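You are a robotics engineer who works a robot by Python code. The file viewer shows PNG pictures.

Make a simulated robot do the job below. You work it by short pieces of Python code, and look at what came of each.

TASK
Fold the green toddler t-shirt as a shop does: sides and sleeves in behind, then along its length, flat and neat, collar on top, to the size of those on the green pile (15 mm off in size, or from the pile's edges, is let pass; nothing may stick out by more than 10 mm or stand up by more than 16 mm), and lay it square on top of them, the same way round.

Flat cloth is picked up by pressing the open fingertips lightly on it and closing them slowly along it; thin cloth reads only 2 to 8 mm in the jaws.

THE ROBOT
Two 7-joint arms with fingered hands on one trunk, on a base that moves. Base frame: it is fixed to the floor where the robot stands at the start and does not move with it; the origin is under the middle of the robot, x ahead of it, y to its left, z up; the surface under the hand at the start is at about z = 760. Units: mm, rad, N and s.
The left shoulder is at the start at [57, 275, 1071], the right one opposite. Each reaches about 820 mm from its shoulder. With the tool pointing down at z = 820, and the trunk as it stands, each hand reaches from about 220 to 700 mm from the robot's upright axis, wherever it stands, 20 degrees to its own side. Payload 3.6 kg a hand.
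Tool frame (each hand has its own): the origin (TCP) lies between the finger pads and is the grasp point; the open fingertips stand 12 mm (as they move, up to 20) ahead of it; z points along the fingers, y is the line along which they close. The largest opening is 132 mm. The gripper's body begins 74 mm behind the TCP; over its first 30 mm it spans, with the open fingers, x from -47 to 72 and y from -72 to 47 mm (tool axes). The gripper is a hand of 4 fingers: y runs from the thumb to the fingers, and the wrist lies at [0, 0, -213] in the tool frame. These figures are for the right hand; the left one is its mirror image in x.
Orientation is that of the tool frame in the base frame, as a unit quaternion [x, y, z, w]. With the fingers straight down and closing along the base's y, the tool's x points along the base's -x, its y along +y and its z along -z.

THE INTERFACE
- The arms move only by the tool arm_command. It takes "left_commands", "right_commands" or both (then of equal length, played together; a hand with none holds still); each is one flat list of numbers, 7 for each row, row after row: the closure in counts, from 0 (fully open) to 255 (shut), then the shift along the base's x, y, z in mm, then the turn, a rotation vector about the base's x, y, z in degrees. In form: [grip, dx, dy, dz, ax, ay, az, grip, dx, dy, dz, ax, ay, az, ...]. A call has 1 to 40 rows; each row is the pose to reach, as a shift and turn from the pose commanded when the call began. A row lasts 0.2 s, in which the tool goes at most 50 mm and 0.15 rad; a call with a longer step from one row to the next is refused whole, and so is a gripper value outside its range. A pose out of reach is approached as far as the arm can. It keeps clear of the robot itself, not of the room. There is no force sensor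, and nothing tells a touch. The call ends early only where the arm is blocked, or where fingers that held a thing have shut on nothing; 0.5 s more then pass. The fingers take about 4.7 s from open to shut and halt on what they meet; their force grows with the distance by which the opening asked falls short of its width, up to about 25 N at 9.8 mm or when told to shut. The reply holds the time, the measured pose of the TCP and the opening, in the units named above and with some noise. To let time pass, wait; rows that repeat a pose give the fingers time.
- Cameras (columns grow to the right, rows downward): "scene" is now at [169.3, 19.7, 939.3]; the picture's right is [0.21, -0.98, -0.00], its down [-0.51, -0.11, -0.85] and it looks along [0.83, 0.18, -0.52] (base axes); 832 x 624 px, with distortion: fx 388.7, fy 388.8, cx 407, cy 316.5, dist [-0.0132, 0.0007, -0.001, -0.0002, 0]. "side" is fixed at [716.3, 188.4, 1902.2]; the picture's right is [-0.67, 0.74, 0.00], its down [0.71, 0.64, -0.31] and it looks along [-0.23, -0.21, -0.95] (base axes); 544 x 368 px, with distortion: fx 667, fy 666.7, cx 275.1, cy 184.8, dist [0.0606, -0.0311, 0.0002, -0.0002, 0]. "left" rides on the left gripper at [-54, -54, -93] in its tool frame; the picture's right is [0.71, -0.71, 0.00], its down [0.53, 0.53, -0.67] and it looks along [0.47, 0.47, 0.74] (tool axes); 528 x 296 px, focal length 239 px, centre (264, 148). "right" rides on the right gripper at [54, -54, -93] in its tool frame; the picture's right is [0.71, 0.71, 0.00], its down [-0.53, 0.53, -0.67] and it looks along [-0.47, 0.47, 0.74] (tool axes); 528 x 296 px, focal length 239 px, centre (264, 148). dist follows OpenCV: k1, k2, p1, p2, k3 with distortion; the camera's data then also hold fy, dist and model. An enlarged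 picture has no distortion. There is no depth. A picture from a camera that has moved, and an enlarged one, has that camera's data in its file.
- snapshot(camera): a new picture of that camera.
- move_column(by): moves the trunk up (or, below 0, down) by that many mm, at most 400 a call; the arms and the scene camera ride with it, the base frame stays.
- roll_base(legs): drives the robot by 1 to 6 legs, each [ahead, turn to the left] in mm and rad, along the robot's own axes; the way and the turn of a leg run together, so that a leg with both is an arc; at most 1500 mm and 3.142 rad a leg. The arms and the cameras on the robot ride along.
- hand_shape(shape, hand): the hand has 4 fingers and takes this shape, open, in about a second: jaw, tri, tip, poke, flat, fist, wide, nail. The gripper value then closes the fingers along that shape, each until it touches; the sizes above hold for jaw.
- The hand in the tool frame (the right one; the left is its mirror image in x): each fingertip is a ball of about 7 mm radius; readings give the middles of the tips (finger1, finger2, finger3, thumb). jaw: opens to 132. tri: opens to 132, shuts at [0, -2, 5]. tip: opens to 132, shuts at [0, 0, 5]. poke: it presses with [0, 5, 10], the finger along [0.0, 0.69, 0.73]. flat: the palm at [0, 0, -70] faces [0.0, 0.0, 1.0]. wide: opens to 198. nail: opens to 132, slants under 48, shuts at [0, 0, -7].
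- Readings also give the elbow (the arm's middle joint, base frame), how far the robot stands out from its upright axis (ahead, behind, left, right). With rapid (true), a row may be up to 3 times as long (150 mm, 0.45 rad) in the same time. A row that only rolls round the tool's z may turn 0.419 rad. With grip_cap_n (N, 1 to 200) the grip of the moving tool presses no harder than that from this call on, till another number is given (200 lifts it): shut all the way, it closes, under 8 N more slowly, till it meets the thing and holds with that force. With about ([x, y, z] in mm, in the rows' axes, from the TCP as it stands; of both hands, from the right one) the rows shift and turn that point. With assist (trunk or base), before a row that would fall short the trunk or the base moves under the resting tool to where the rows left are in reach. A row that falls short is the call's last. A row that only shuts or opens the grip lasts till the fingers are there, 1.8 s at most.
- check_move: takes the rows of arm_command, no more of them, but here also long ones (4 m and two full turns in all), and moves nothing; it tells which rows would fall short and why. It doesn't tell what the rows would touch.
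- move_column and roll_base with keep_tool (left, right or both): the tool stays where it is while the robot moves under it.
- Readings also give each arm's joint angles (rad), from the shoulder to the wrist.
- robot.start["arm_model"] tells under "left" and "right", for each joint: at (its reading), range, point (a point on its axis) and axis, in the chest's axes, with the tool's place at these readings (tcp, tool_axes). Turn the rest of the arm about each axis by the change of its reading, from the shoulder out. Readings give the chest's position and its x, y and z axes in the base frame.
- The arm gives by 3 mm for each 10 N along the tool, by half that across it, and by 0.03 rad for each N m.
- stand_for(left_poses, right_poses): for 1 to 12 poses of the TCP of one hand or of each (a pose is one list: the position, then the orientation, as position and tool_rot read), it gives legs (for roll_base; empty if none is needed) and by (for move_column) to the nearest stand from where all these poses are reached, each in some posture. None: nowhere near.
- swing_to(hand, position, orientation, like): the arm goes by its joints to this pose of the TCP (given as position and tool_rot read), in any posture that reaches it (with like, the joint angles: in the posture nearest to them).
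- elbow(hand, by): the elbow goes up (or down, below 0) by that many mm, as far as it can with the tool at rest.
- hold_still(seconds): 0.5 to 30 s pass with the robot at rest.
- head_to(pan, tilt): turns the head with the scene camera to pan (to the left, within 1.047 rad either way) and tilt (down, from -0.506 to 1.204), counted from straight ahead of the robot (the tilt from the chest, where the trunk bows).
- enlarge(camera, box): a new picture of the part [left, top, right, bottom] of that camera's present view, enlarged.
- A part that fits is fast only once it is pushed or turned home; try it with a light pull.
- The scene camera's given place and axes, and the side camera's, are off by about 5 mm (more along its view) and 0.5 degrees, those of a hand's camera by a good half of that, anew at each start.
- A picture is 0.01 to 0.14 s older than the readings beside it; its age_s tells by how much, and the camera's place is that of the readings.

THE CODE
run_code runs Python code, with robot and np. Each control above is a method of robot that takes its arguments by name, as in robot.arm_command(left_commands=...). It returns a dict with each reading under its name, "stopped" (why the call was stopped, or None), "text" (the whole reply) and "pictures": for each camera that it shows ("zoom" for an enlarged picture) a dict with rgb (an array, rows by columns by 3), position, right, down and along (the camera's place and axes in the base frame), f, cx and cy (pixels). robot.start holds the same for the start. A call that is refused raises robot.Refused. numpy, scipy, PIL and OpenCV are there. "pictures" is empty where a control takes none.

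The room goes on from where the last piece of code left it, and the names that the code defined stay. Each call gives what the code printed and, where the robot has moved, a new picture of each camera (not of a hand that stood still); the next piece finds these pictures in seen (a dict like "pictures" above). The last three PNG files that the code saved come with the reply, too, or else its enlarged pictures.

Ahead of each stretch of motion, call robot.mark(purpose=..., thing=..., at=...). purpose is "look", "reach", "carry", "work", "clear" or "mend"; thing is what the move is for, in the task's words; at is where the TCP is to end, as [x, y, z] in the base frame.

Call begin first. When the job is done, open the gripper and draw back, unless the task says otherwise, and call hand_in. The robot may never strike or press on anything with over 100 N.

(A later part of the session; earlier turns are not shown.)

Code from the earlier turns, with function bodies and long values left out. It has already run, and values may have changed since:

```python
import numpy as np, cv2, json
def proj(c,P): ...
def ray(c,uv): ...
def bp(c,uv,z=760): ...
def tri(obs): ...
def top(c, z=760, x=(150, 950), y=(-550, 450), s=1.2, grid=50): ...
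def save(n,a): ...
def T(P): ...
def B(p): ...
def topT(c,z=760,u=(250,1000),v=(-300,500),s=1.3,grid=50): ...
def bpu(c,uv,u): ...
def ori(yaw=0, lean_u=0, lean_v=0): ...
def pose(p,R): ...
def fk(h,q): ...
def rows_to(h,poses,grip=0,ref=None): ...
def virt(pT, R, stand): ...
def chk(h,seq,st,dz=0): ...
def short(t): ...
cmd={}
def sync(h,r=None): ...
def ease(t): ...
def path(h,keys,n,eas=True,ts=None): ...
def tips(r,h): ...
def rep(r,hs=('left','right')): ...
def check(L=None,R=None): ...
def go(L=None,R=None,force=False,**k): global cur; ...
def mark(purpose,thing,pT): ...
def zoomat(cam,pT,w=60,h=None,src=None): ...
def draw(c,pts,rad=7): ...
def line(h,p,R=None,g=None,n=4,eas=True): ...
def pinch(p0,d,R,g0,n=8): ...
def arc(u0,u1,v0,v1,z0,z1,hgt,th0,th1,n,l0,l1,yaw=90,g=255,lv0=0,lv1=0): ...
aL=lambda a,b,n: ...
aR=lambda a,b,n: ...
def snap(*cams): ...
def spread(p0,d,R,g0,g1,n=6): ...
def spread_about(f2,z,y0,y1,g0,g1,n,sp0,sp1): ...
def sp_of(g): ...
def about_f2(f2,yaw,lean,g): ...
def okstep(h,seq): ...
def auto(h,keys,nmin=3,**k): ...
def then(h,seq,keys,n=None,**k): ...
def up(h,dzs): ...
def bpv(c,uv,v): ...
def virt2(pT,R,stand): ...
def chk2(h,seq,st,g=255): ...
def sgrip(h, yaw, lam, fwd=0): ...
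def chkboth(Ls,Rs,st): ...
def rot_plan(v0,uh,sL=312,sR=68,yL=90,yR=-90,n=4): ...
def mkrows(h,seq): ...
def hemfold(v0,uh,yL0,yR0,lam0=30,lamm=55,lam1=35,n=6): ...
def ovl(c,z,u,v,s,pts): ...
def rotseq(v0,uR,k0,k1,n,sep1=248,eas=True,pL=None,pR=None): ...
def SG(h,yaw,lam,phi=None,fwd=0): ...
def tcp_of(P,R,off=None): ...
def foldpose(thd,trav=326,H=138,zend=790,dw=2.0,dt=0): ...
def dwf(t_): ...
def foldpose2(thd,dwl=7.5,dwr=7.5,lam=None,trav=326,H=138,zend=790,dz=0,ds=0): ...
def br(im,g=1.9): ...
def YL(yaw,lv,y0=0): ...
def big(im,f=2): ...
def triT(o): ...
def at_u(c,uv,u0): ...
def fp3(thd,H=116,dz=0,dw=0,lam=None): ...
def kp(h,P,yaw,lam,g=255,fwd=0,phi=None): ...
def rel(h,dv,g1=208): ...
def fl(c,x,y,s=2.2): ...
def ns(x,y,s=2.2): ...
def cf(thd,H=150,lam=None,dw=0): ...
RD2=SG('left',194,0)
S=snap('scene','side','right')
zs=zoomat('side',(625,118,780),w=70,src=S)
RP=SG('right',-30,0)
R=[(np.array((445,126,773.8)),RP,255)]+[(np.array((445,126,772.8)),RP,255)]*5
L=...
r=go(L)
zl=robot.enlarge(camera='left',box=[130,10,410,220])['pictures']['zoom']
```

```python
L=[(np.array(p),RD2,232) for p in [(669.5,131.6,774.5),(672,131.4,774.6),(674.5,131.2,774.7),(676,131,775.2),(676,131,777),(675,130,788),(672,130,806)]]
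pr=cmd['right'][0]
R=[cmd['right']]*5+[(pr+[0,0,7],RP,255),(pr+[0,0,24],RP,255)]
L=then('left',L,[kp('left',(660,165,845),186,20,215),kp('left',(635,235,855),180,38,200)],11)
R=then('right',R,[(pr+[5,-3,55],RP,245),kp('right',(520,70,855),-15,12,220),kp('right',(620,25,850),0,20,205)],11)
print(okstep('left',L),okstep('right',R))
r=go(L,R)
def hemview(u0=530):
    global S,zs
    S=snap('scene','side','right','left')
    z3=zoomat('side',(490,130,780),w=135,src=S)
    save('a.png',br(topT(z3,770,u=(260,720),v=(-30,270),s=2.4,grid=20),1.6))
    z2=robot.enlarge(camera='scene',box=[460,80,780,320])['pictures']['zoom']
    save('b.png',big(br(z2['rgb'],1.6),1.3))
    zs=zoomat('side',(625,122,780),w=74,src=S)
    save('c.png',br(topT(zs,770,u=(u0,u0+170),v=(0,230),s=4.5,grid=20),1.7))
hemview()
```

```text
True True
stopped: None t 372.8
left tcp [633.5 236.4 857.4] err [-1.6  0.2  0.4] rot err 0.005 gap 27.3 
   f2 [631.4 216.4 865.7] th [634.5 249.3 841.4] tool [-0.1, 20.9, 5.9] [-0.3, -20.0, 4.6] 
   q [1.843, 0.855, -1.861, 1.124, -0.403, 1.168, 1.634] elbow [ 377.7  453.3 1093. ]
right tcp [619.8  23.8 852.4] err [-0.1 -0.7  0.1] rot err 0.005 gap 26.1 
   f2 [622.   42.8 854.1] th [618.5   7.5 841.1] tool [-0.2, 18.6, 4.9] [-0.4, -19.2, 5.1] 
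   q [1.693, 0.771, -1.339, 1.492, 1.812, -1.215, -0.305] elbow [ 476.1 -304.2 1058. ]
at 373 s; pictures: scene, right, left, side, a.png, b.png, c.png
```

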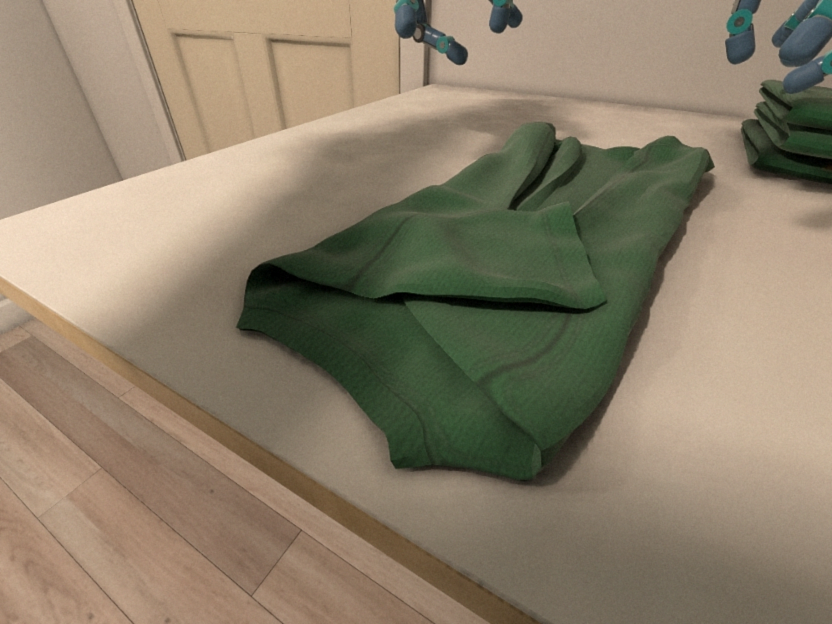

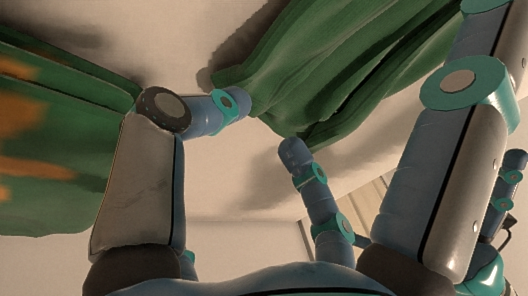

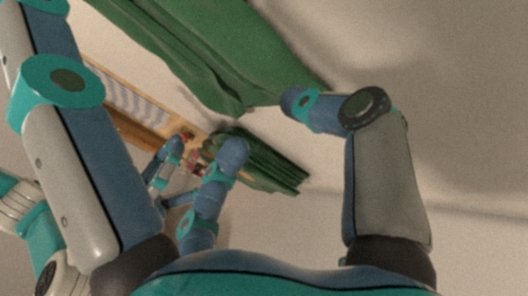

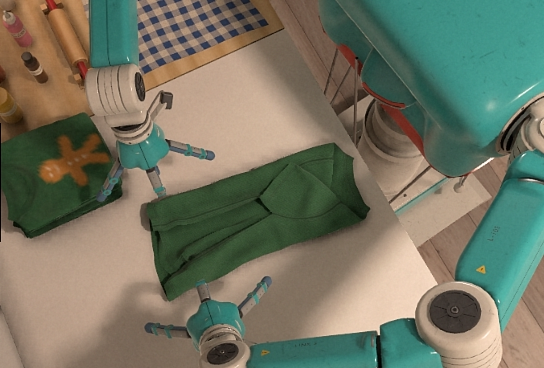

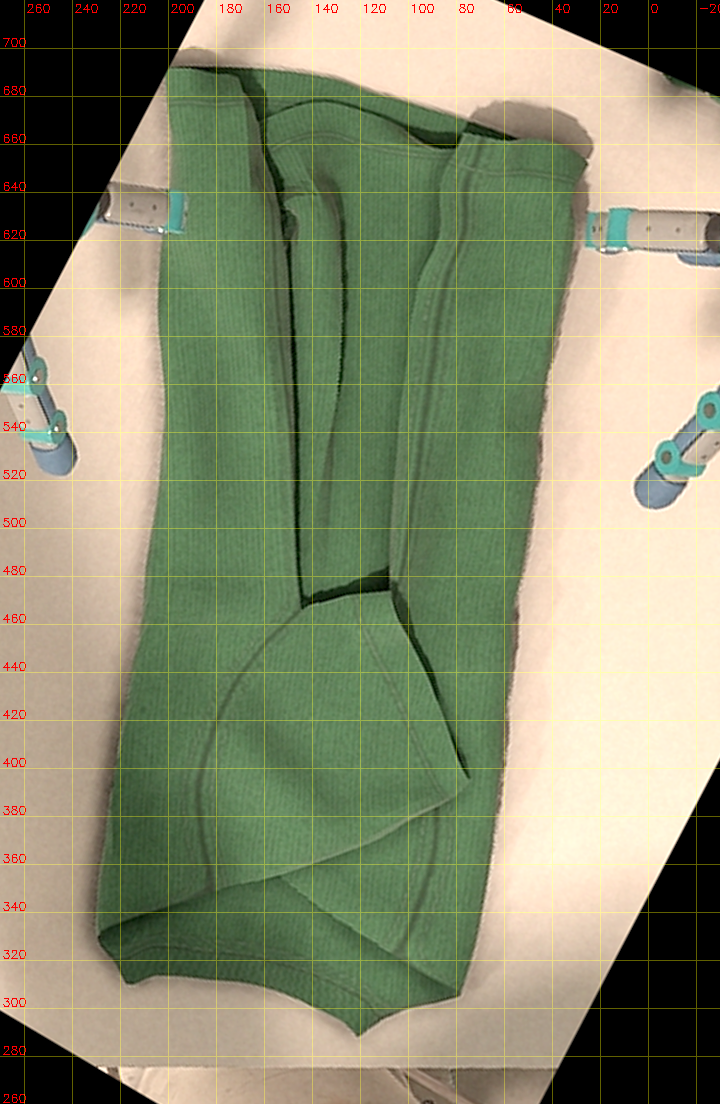

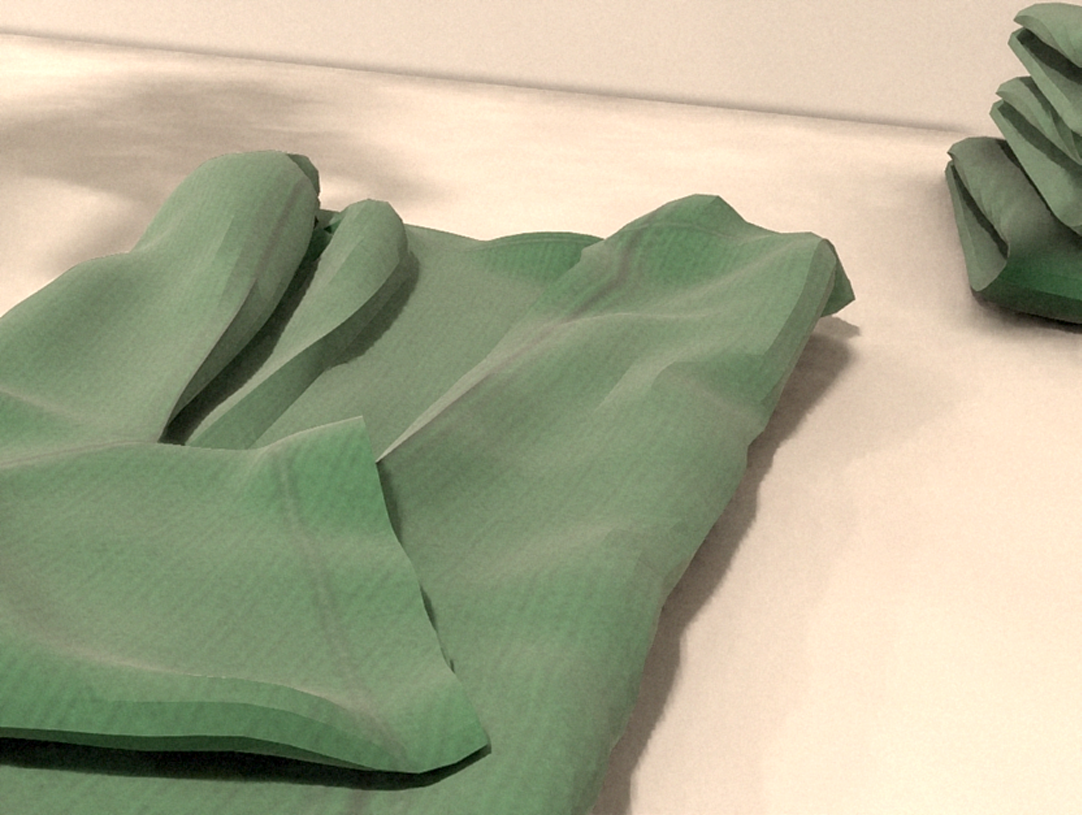

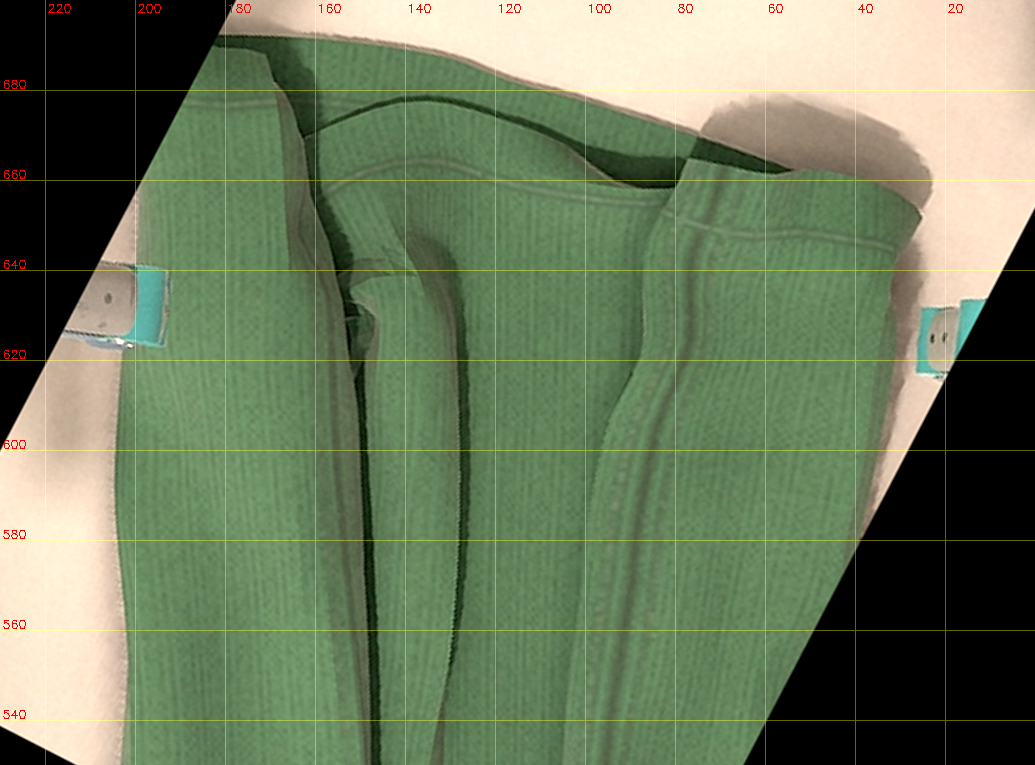

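```python
zr=robot.enlarge(camera='right',box=[180,20,420,155])['pictures']['zoom']
zl=robot.enlarge(camera='left',box=[130,5,370,140])['pictures']['zoom']
save('a.png',big(br(np.ascontiguousarray(zr['rgb'][::-1,::-1]),2.3),2.2))
save('b.png',big(br(np.ascontiguousarray(zl['rgb'][::-1,::-1]),2.0),2.2))
zs=zoomat('side',(650,118,780),w=62,src=S)
save('c.png',big(br(zs['rgb'],1.9),2.2))
print(T(zr['position']),T(zl['position']),T(S['scene']['position']))
```

```text
[558.3 -52.6 921.7] [589.4 340.4 898.1] [230.6  80.9 876. ]
at 373 s; pictures: a.png, b.png, c.png
```

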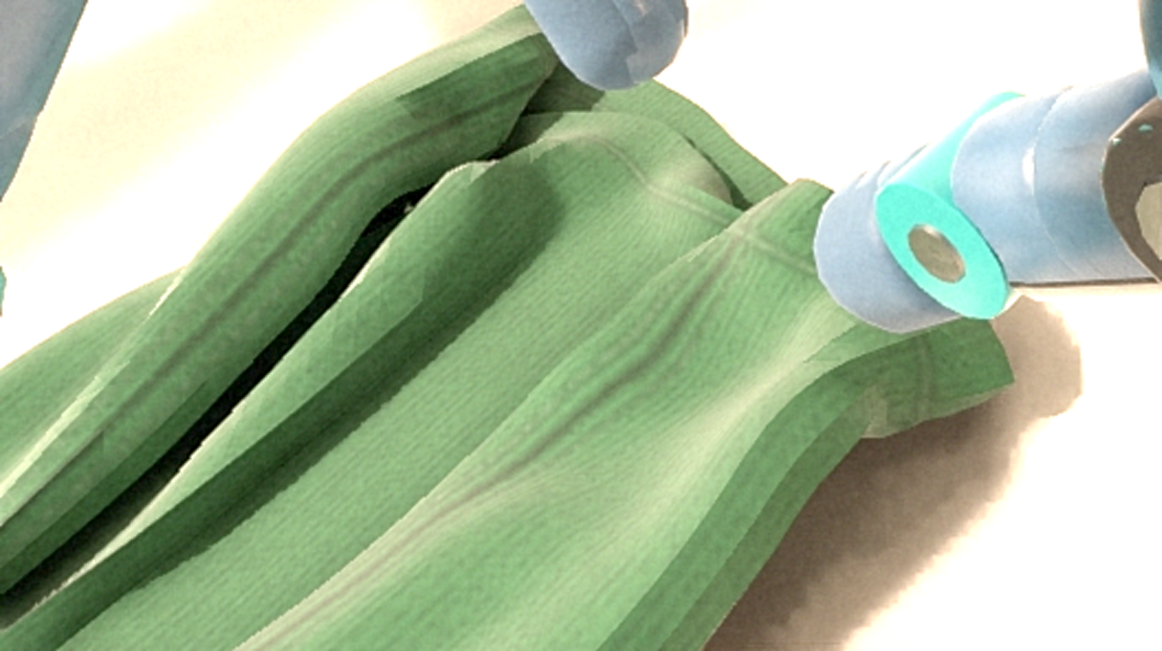

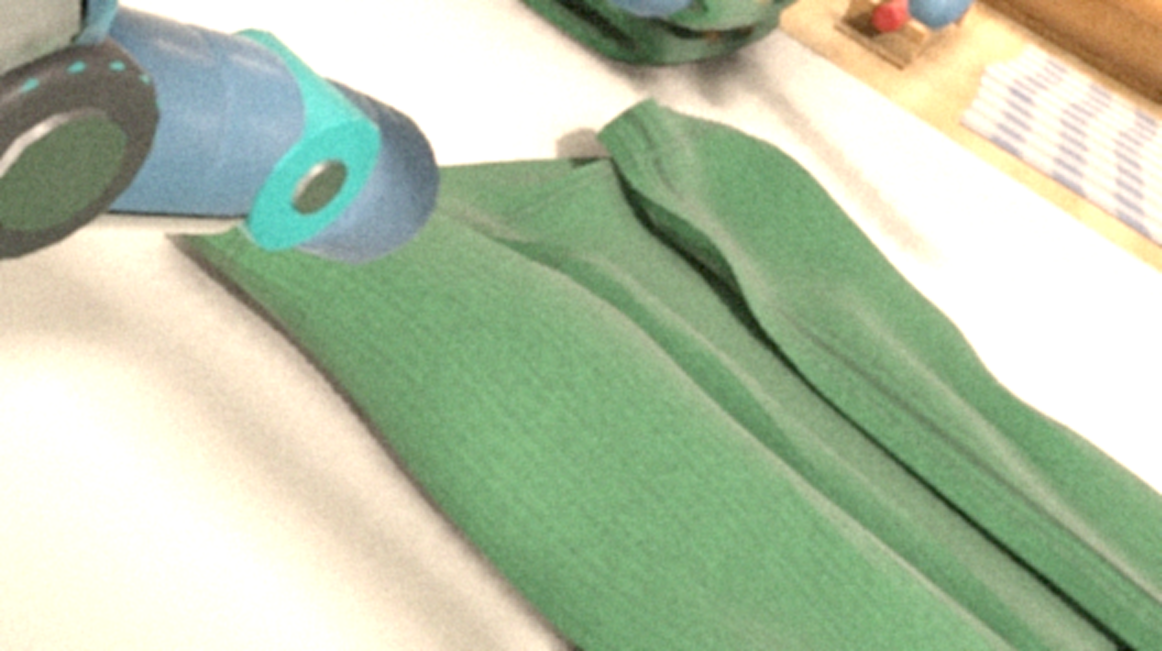

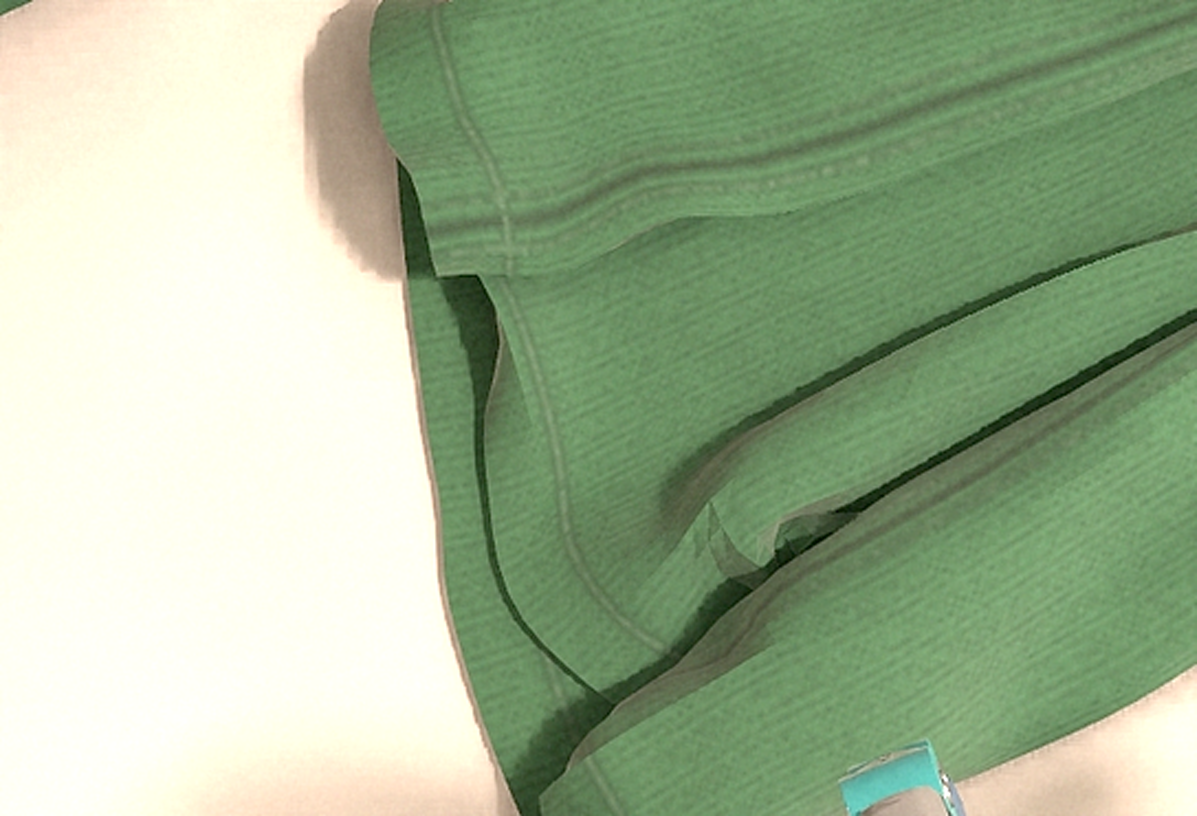

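```python
RL=SG('left',180,0,-6,-4)
L=path('left',[kp('left',(655,185,835),180,14,212),((661,160,802),RL,217),((661,160,779),RL,217)],11)
L+=pinch((661,160,779),(0,1,-0.5),RL,217,6)[1:]
RR=SG('right',0,25,-8)
R=path('right',[kp('right',(632,8,820),0,25,235,0,-8),kp('right',(634,6,790),0,25,243,0,-8)],len(L))
print(okstep('left',L),okstep('right',R))
mark('mend','green toddler t-shirt (left side fold)',L[-1][0])
r=go(L,R)
print(tips(r,'left'),tips(r,'right'))
S=snap('scene','side','right','left')
z2=robot.enlarge(camera='scene',box=[460,80,780,320])['pictures']['zoom']
save('b.png',big(br(z2['rgb'],1.7),1.3))
zr=robot.enlarge(camera='right',box=[160,10,440,167])['pictures']['zoom']
save('a.png',big(br(np.ascontiguousarray(zr['rgb'][::-1,::-1]),2.3),2.2))
```

```text
True True
stopped: None t 377.8
left tcp [660.7 161.2 779.7] err [-0.3  0.2  1.2] rot err 0.001 gap 13.7 
   f2 [660.1 155.7 778.5] th [661.  168.3 777.6] tool [0.1, 5.6, 1.2] [-0.2, -7.1, 2.1] 
   q [1.93, 0.248, -2.129, 0.696, -0.695, 1.309, 1.953] elbow [ 418.7  275.4 1065.8]
right tcp [633.8   4.4 792.4] err [-0.1 -0.9  0.2] rot err 0.004 gap 6.2 
   f2 [635.3  15.9 792.8] th [633.1  -2.4 783.3] tool [0.1, 10.7, 4.5] [-0.3, -10.0, 5.4] 
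   q [1.552, 0.82, -1.363, 1.525, 1.747, -1.037, -0.344] elbow [ 472.4 -331.2 1019.9]
[[586.  169.2 781. ]
 [660.1 155.7 778.5]
 [744.8 152.1 773.4]
 [661.  168.3 777.6]] [[538.   13.8 800.4]
 [635.3  15.9 792.8]
 [722.2  -9.7 796.5]
 [633.1  -2.4 783.3]]
at 378 s; pictures: scene, right, left, side, b.png, a.png
```

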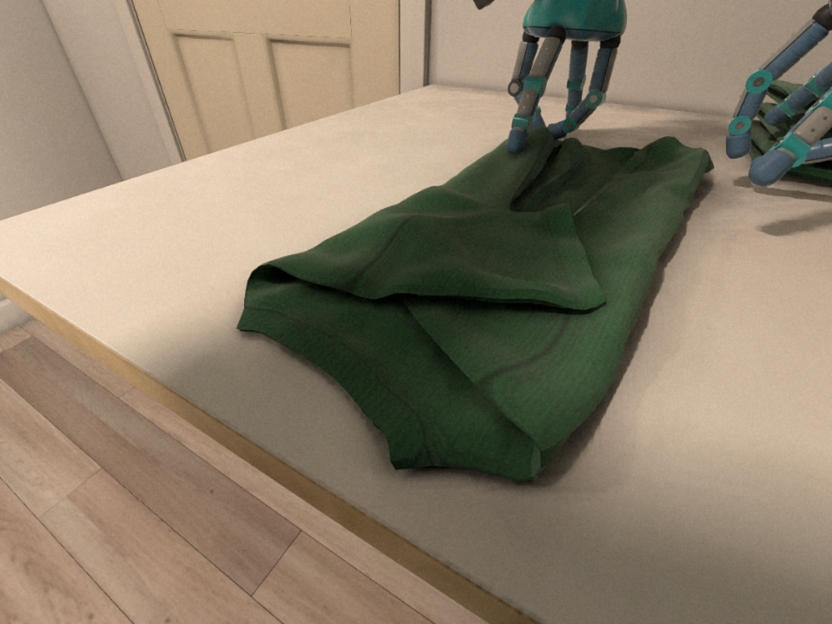

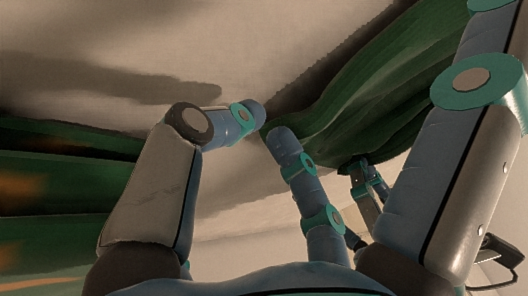

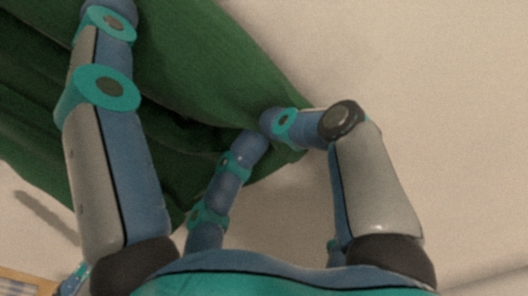

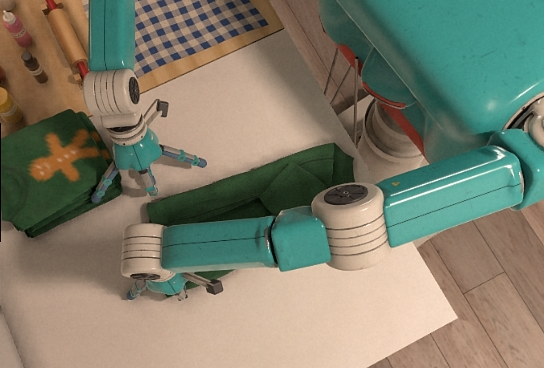

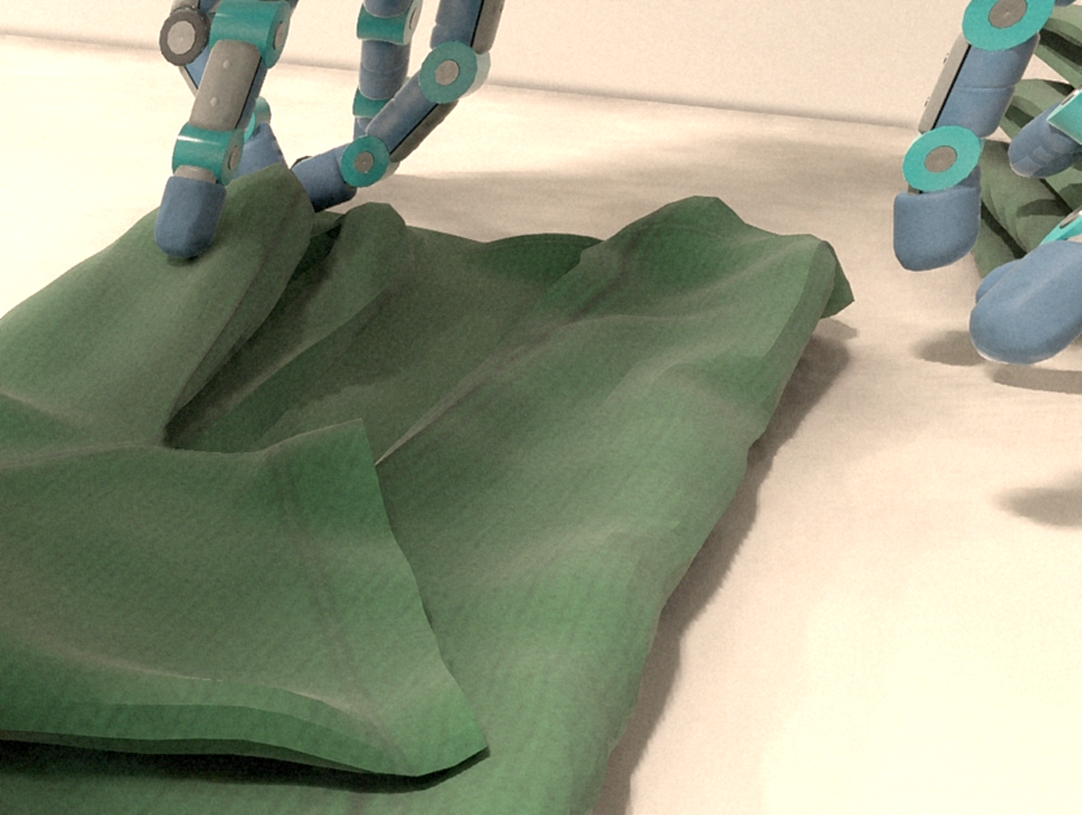

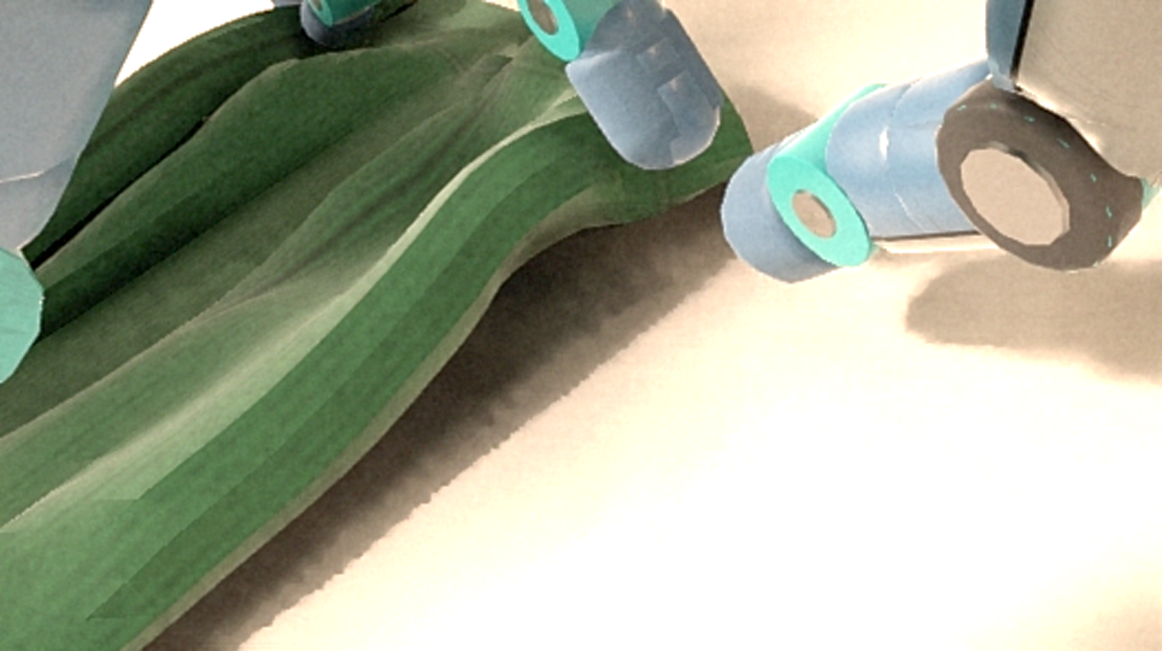

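```python
zp=robot.enlarge(camera='side',box=[0,90,220,239])['pictures']['zoom']
save('a.png',big(br(zp['rgb'],1.7),2))
z2=robot.enlarge(camera='scene',box=[672,50,832,220])['pictures']['zoom']
save('b.png',big(br(z2['rgb'],1.9),1.2))
save('c.png',big(br(np.ascontiguousarray(S['right']['rgb'][::-1,::-1]),2.4),2))
```

```text
at 378 s; pictures: a.png, b.png, c.png
```

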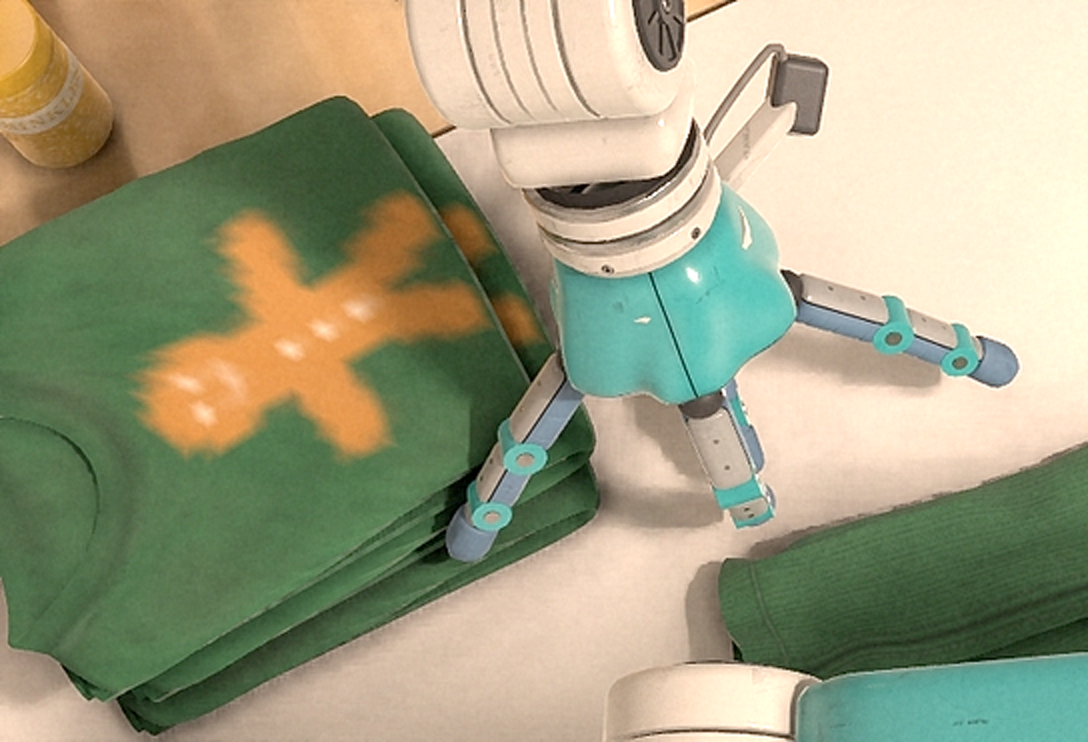

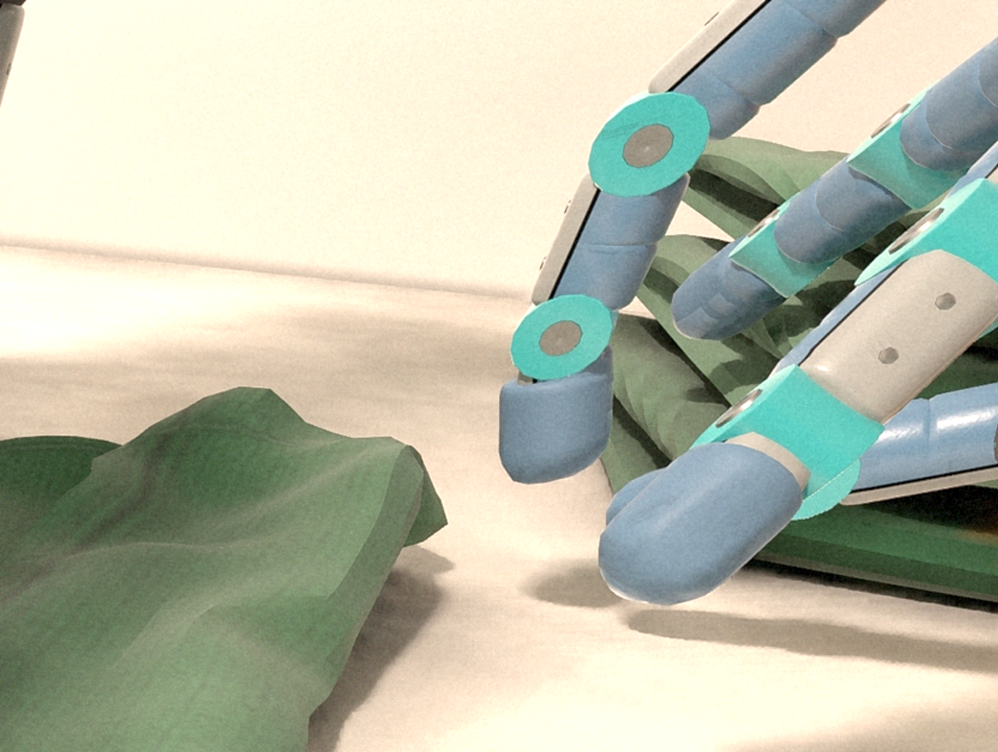

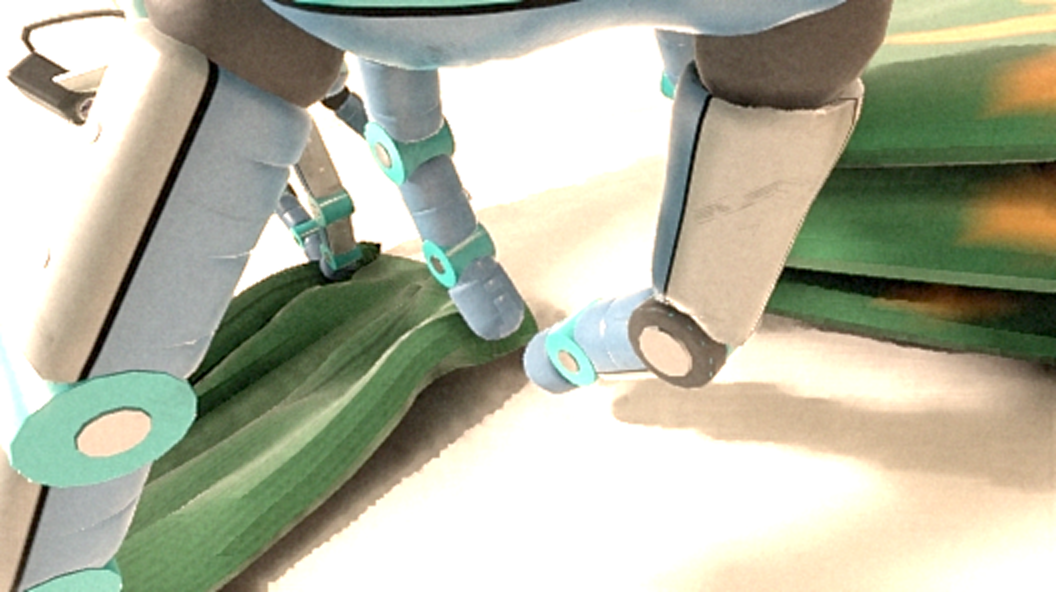

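```python
L=path('left',[((661,157,794),RL,255),((661,142,797),RL,255),((662,132,787),RL,255)],10)
R=path('right',[kp('right',(624,18,787),6,25,243,0,-8),kp('right',(619,36,783),12,25,243,0,-8),kp('right',(618,50,779),14,25,243,0,-8)],10)
print(okstep('left',L),okstep('right',R))
mark('mend','green toddler t-shirt (side folds)',L[-1][0])
r=go(L,R)
S=snap('scene','side','right','left')
z2=robot.enlarge(camera='scene',box=[460,80,780,320])['pictures']['zoom']
save('b.png',big(br(z2['rgb'],1.7),1.3))
zs=zoomat('side',(625,122,780),w=90,src=S)
save('c.png',br(topT(zs,768,u=(500,720),v=(0,230),s=4,grid=20),1.9))
zl=robot.enlarge(camera='left',box=[130,0,470,230])['pictures']['zoom']
save('a.png',br(topT(zl,768,u=(570,730),v=(60,220),s=6,grid=20),2.3))
```

```text
True True
stopped: None t 381.3
left tcp [660.4 131.8 788.5] err [-1.6 -0.2  1.5] rot err 0.001 gap 13.7 
   f2 [659.8 126.3 787.3] th [660.8 138.9 786.4] tool [0.1, 5.6, 1.2] [-0.2, -7.1, 2.1] 
   q [1.927, 0.161, -2.11, 0.578, -0.688, 1.372, 1.962] elbow [ 415.6  248.8 1056. ]
right tcp [617.8  48.9 782.1] err [-0.  -0.4  0.9] rot err 0.006 gap 6.2 
   f2 [616.7  60.5 782.4] th [619.6  42.1 773.2] tool [0.1, 10.7, 4.5] [-0.3, -10.0, 5.4] 
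   q [1.559, 0.712, -1.367, 1.513, 1.672, -1.023, -0.476] elbow [ 480.  -299.7 1012. ]
at 381 s; pictures: scene, right, left, side, b.png, c.png, a.png
```

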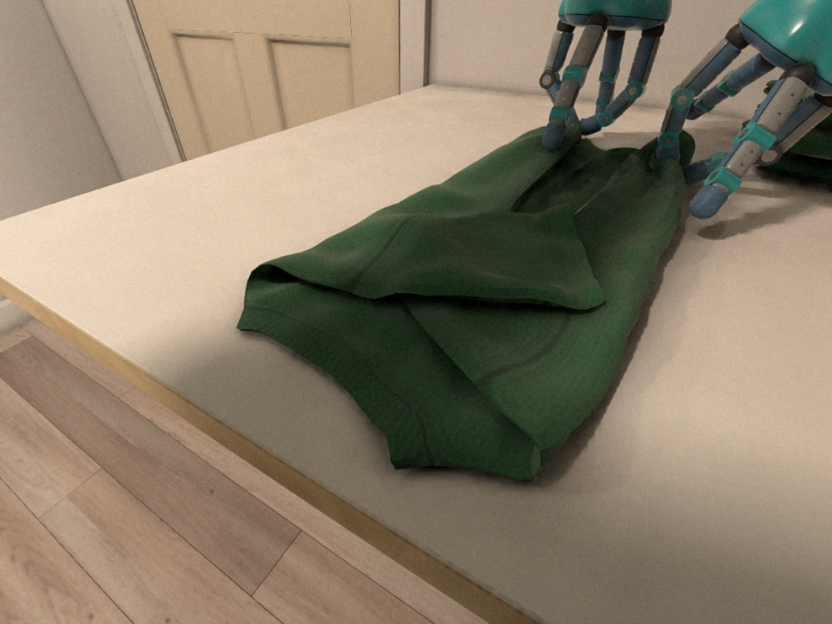

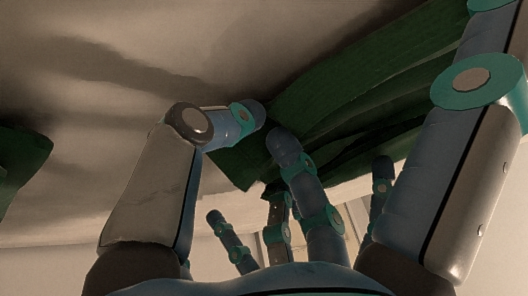

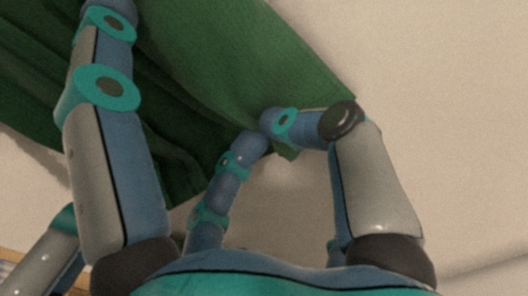

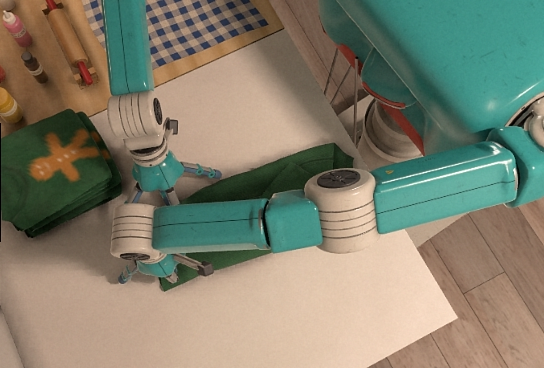

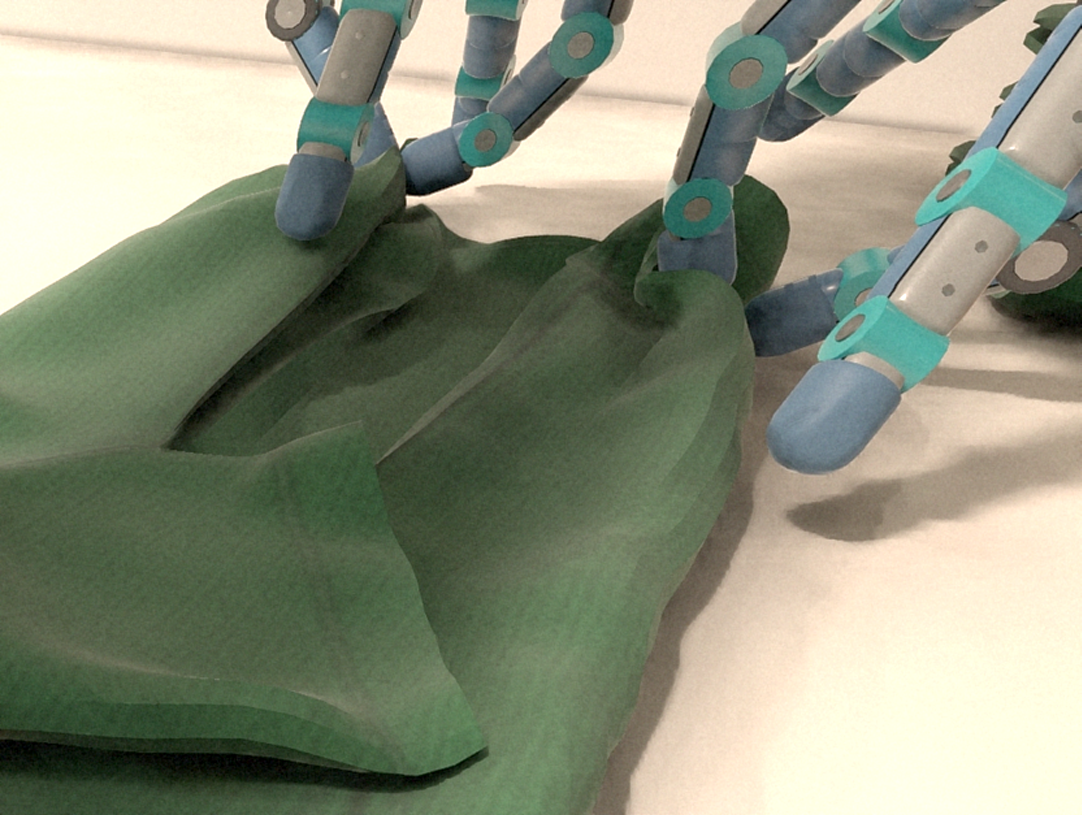

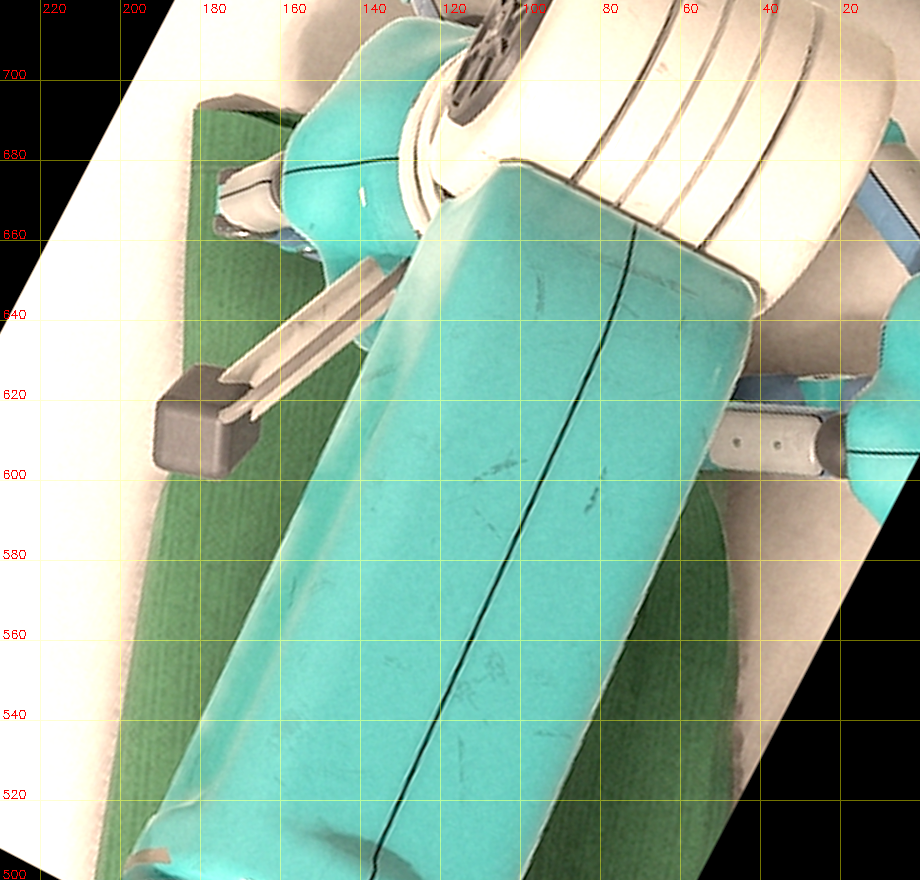

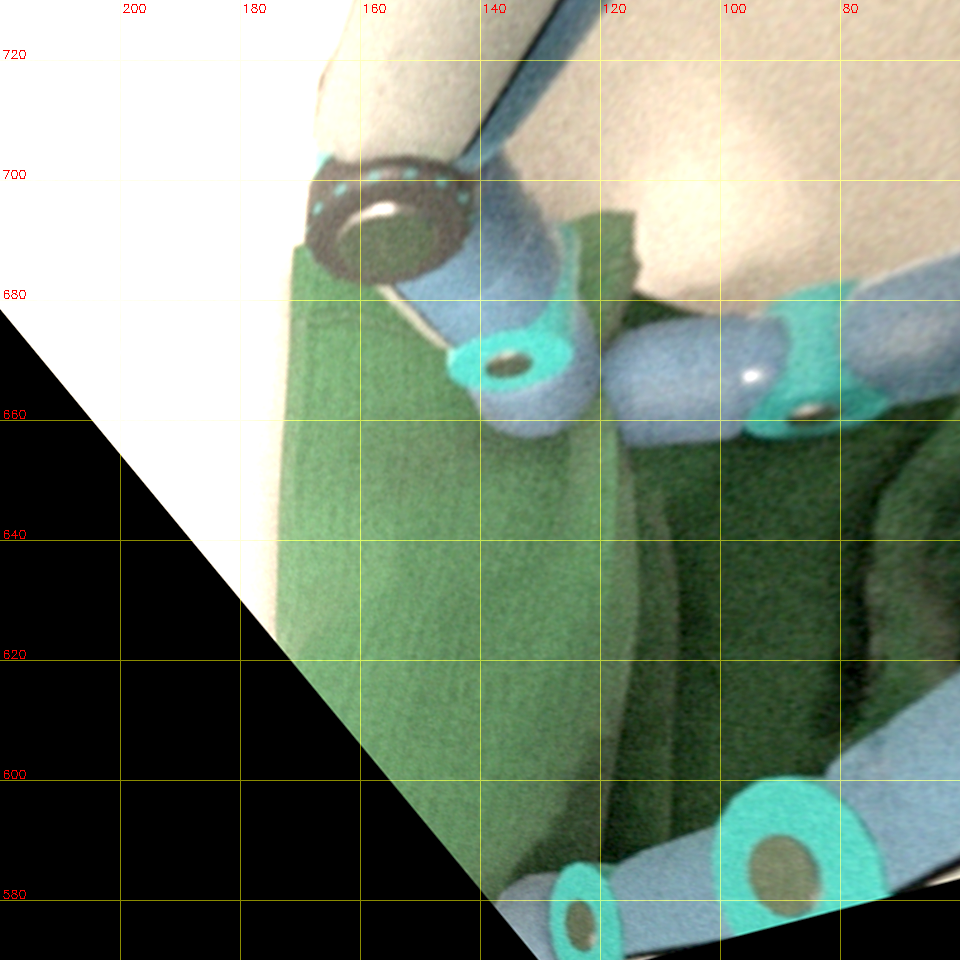

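```python
RL2=SG('left',180,0,-6,-2)
L=[(np.array(p,float),R_,g) for p,R_,g in [((662,132,788),RL,244),((662,132,791),RL,232),((662,131,793),RL,232),((662,123,793),RL,232),((662,117,789),RL2,232),((662,115,783),RL2,232),((662,115,778.5),RL2,232),((662,115,778),RL2,232),((662,115,790),RL2,232)]]
L=then('left',L,[((660,125,820),RL2,232),kp('left',(645,175,850),180,22,240),kp('left',(620,235,850),180,40,243)],9)
R=path('right',[kp('right',(614,44,795),14,25,243,0,-8),kp('right',(600,35,830),14,22,243,0,-8),kp('right',(590,20,862),14,18,243,0,-8)],8)
R+=[R[-1]]*(len(L)-len(R))
print(okstep('left',L),okstep('right',R))
r=go(L,R)
hemview()
```

```text
True True
stopped: None t 385.4
left tcp [619.3 236.6 853.6] err [-0.8  0.4  1.6] rot err 0.007 gap 7.0 
   f2 [619.2 229.2 855.1] th [619.  240.9 844.6] tool [0.7, 6.6, 3.6] [-0.8, -9.0, 4.2] 
   q [1.805, 0.915, -1.805, 1.222, -0.438, 1.124, 1.648] elbow [ 369.1  471.3 1089. ]
right tcp [590.3  19.  864.9] err [ 0.4 -0.6  0.6] rot err 0.006 gap 6.2 
   f2 [589.1  30.5 863.8] th [591.9  11.2 856.8] tool [0.1, 10.7, 4.5] [-0.3, -10.0, 5.4] 
   q [1.721, 0.817, -1.332, 1.637, 1.778, -1.237, -0.391] elbow [ 472.1 -315.4 1070. ]
at 385 s; pictures: scene, right, left, side, a.png, b.png, c.png
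```

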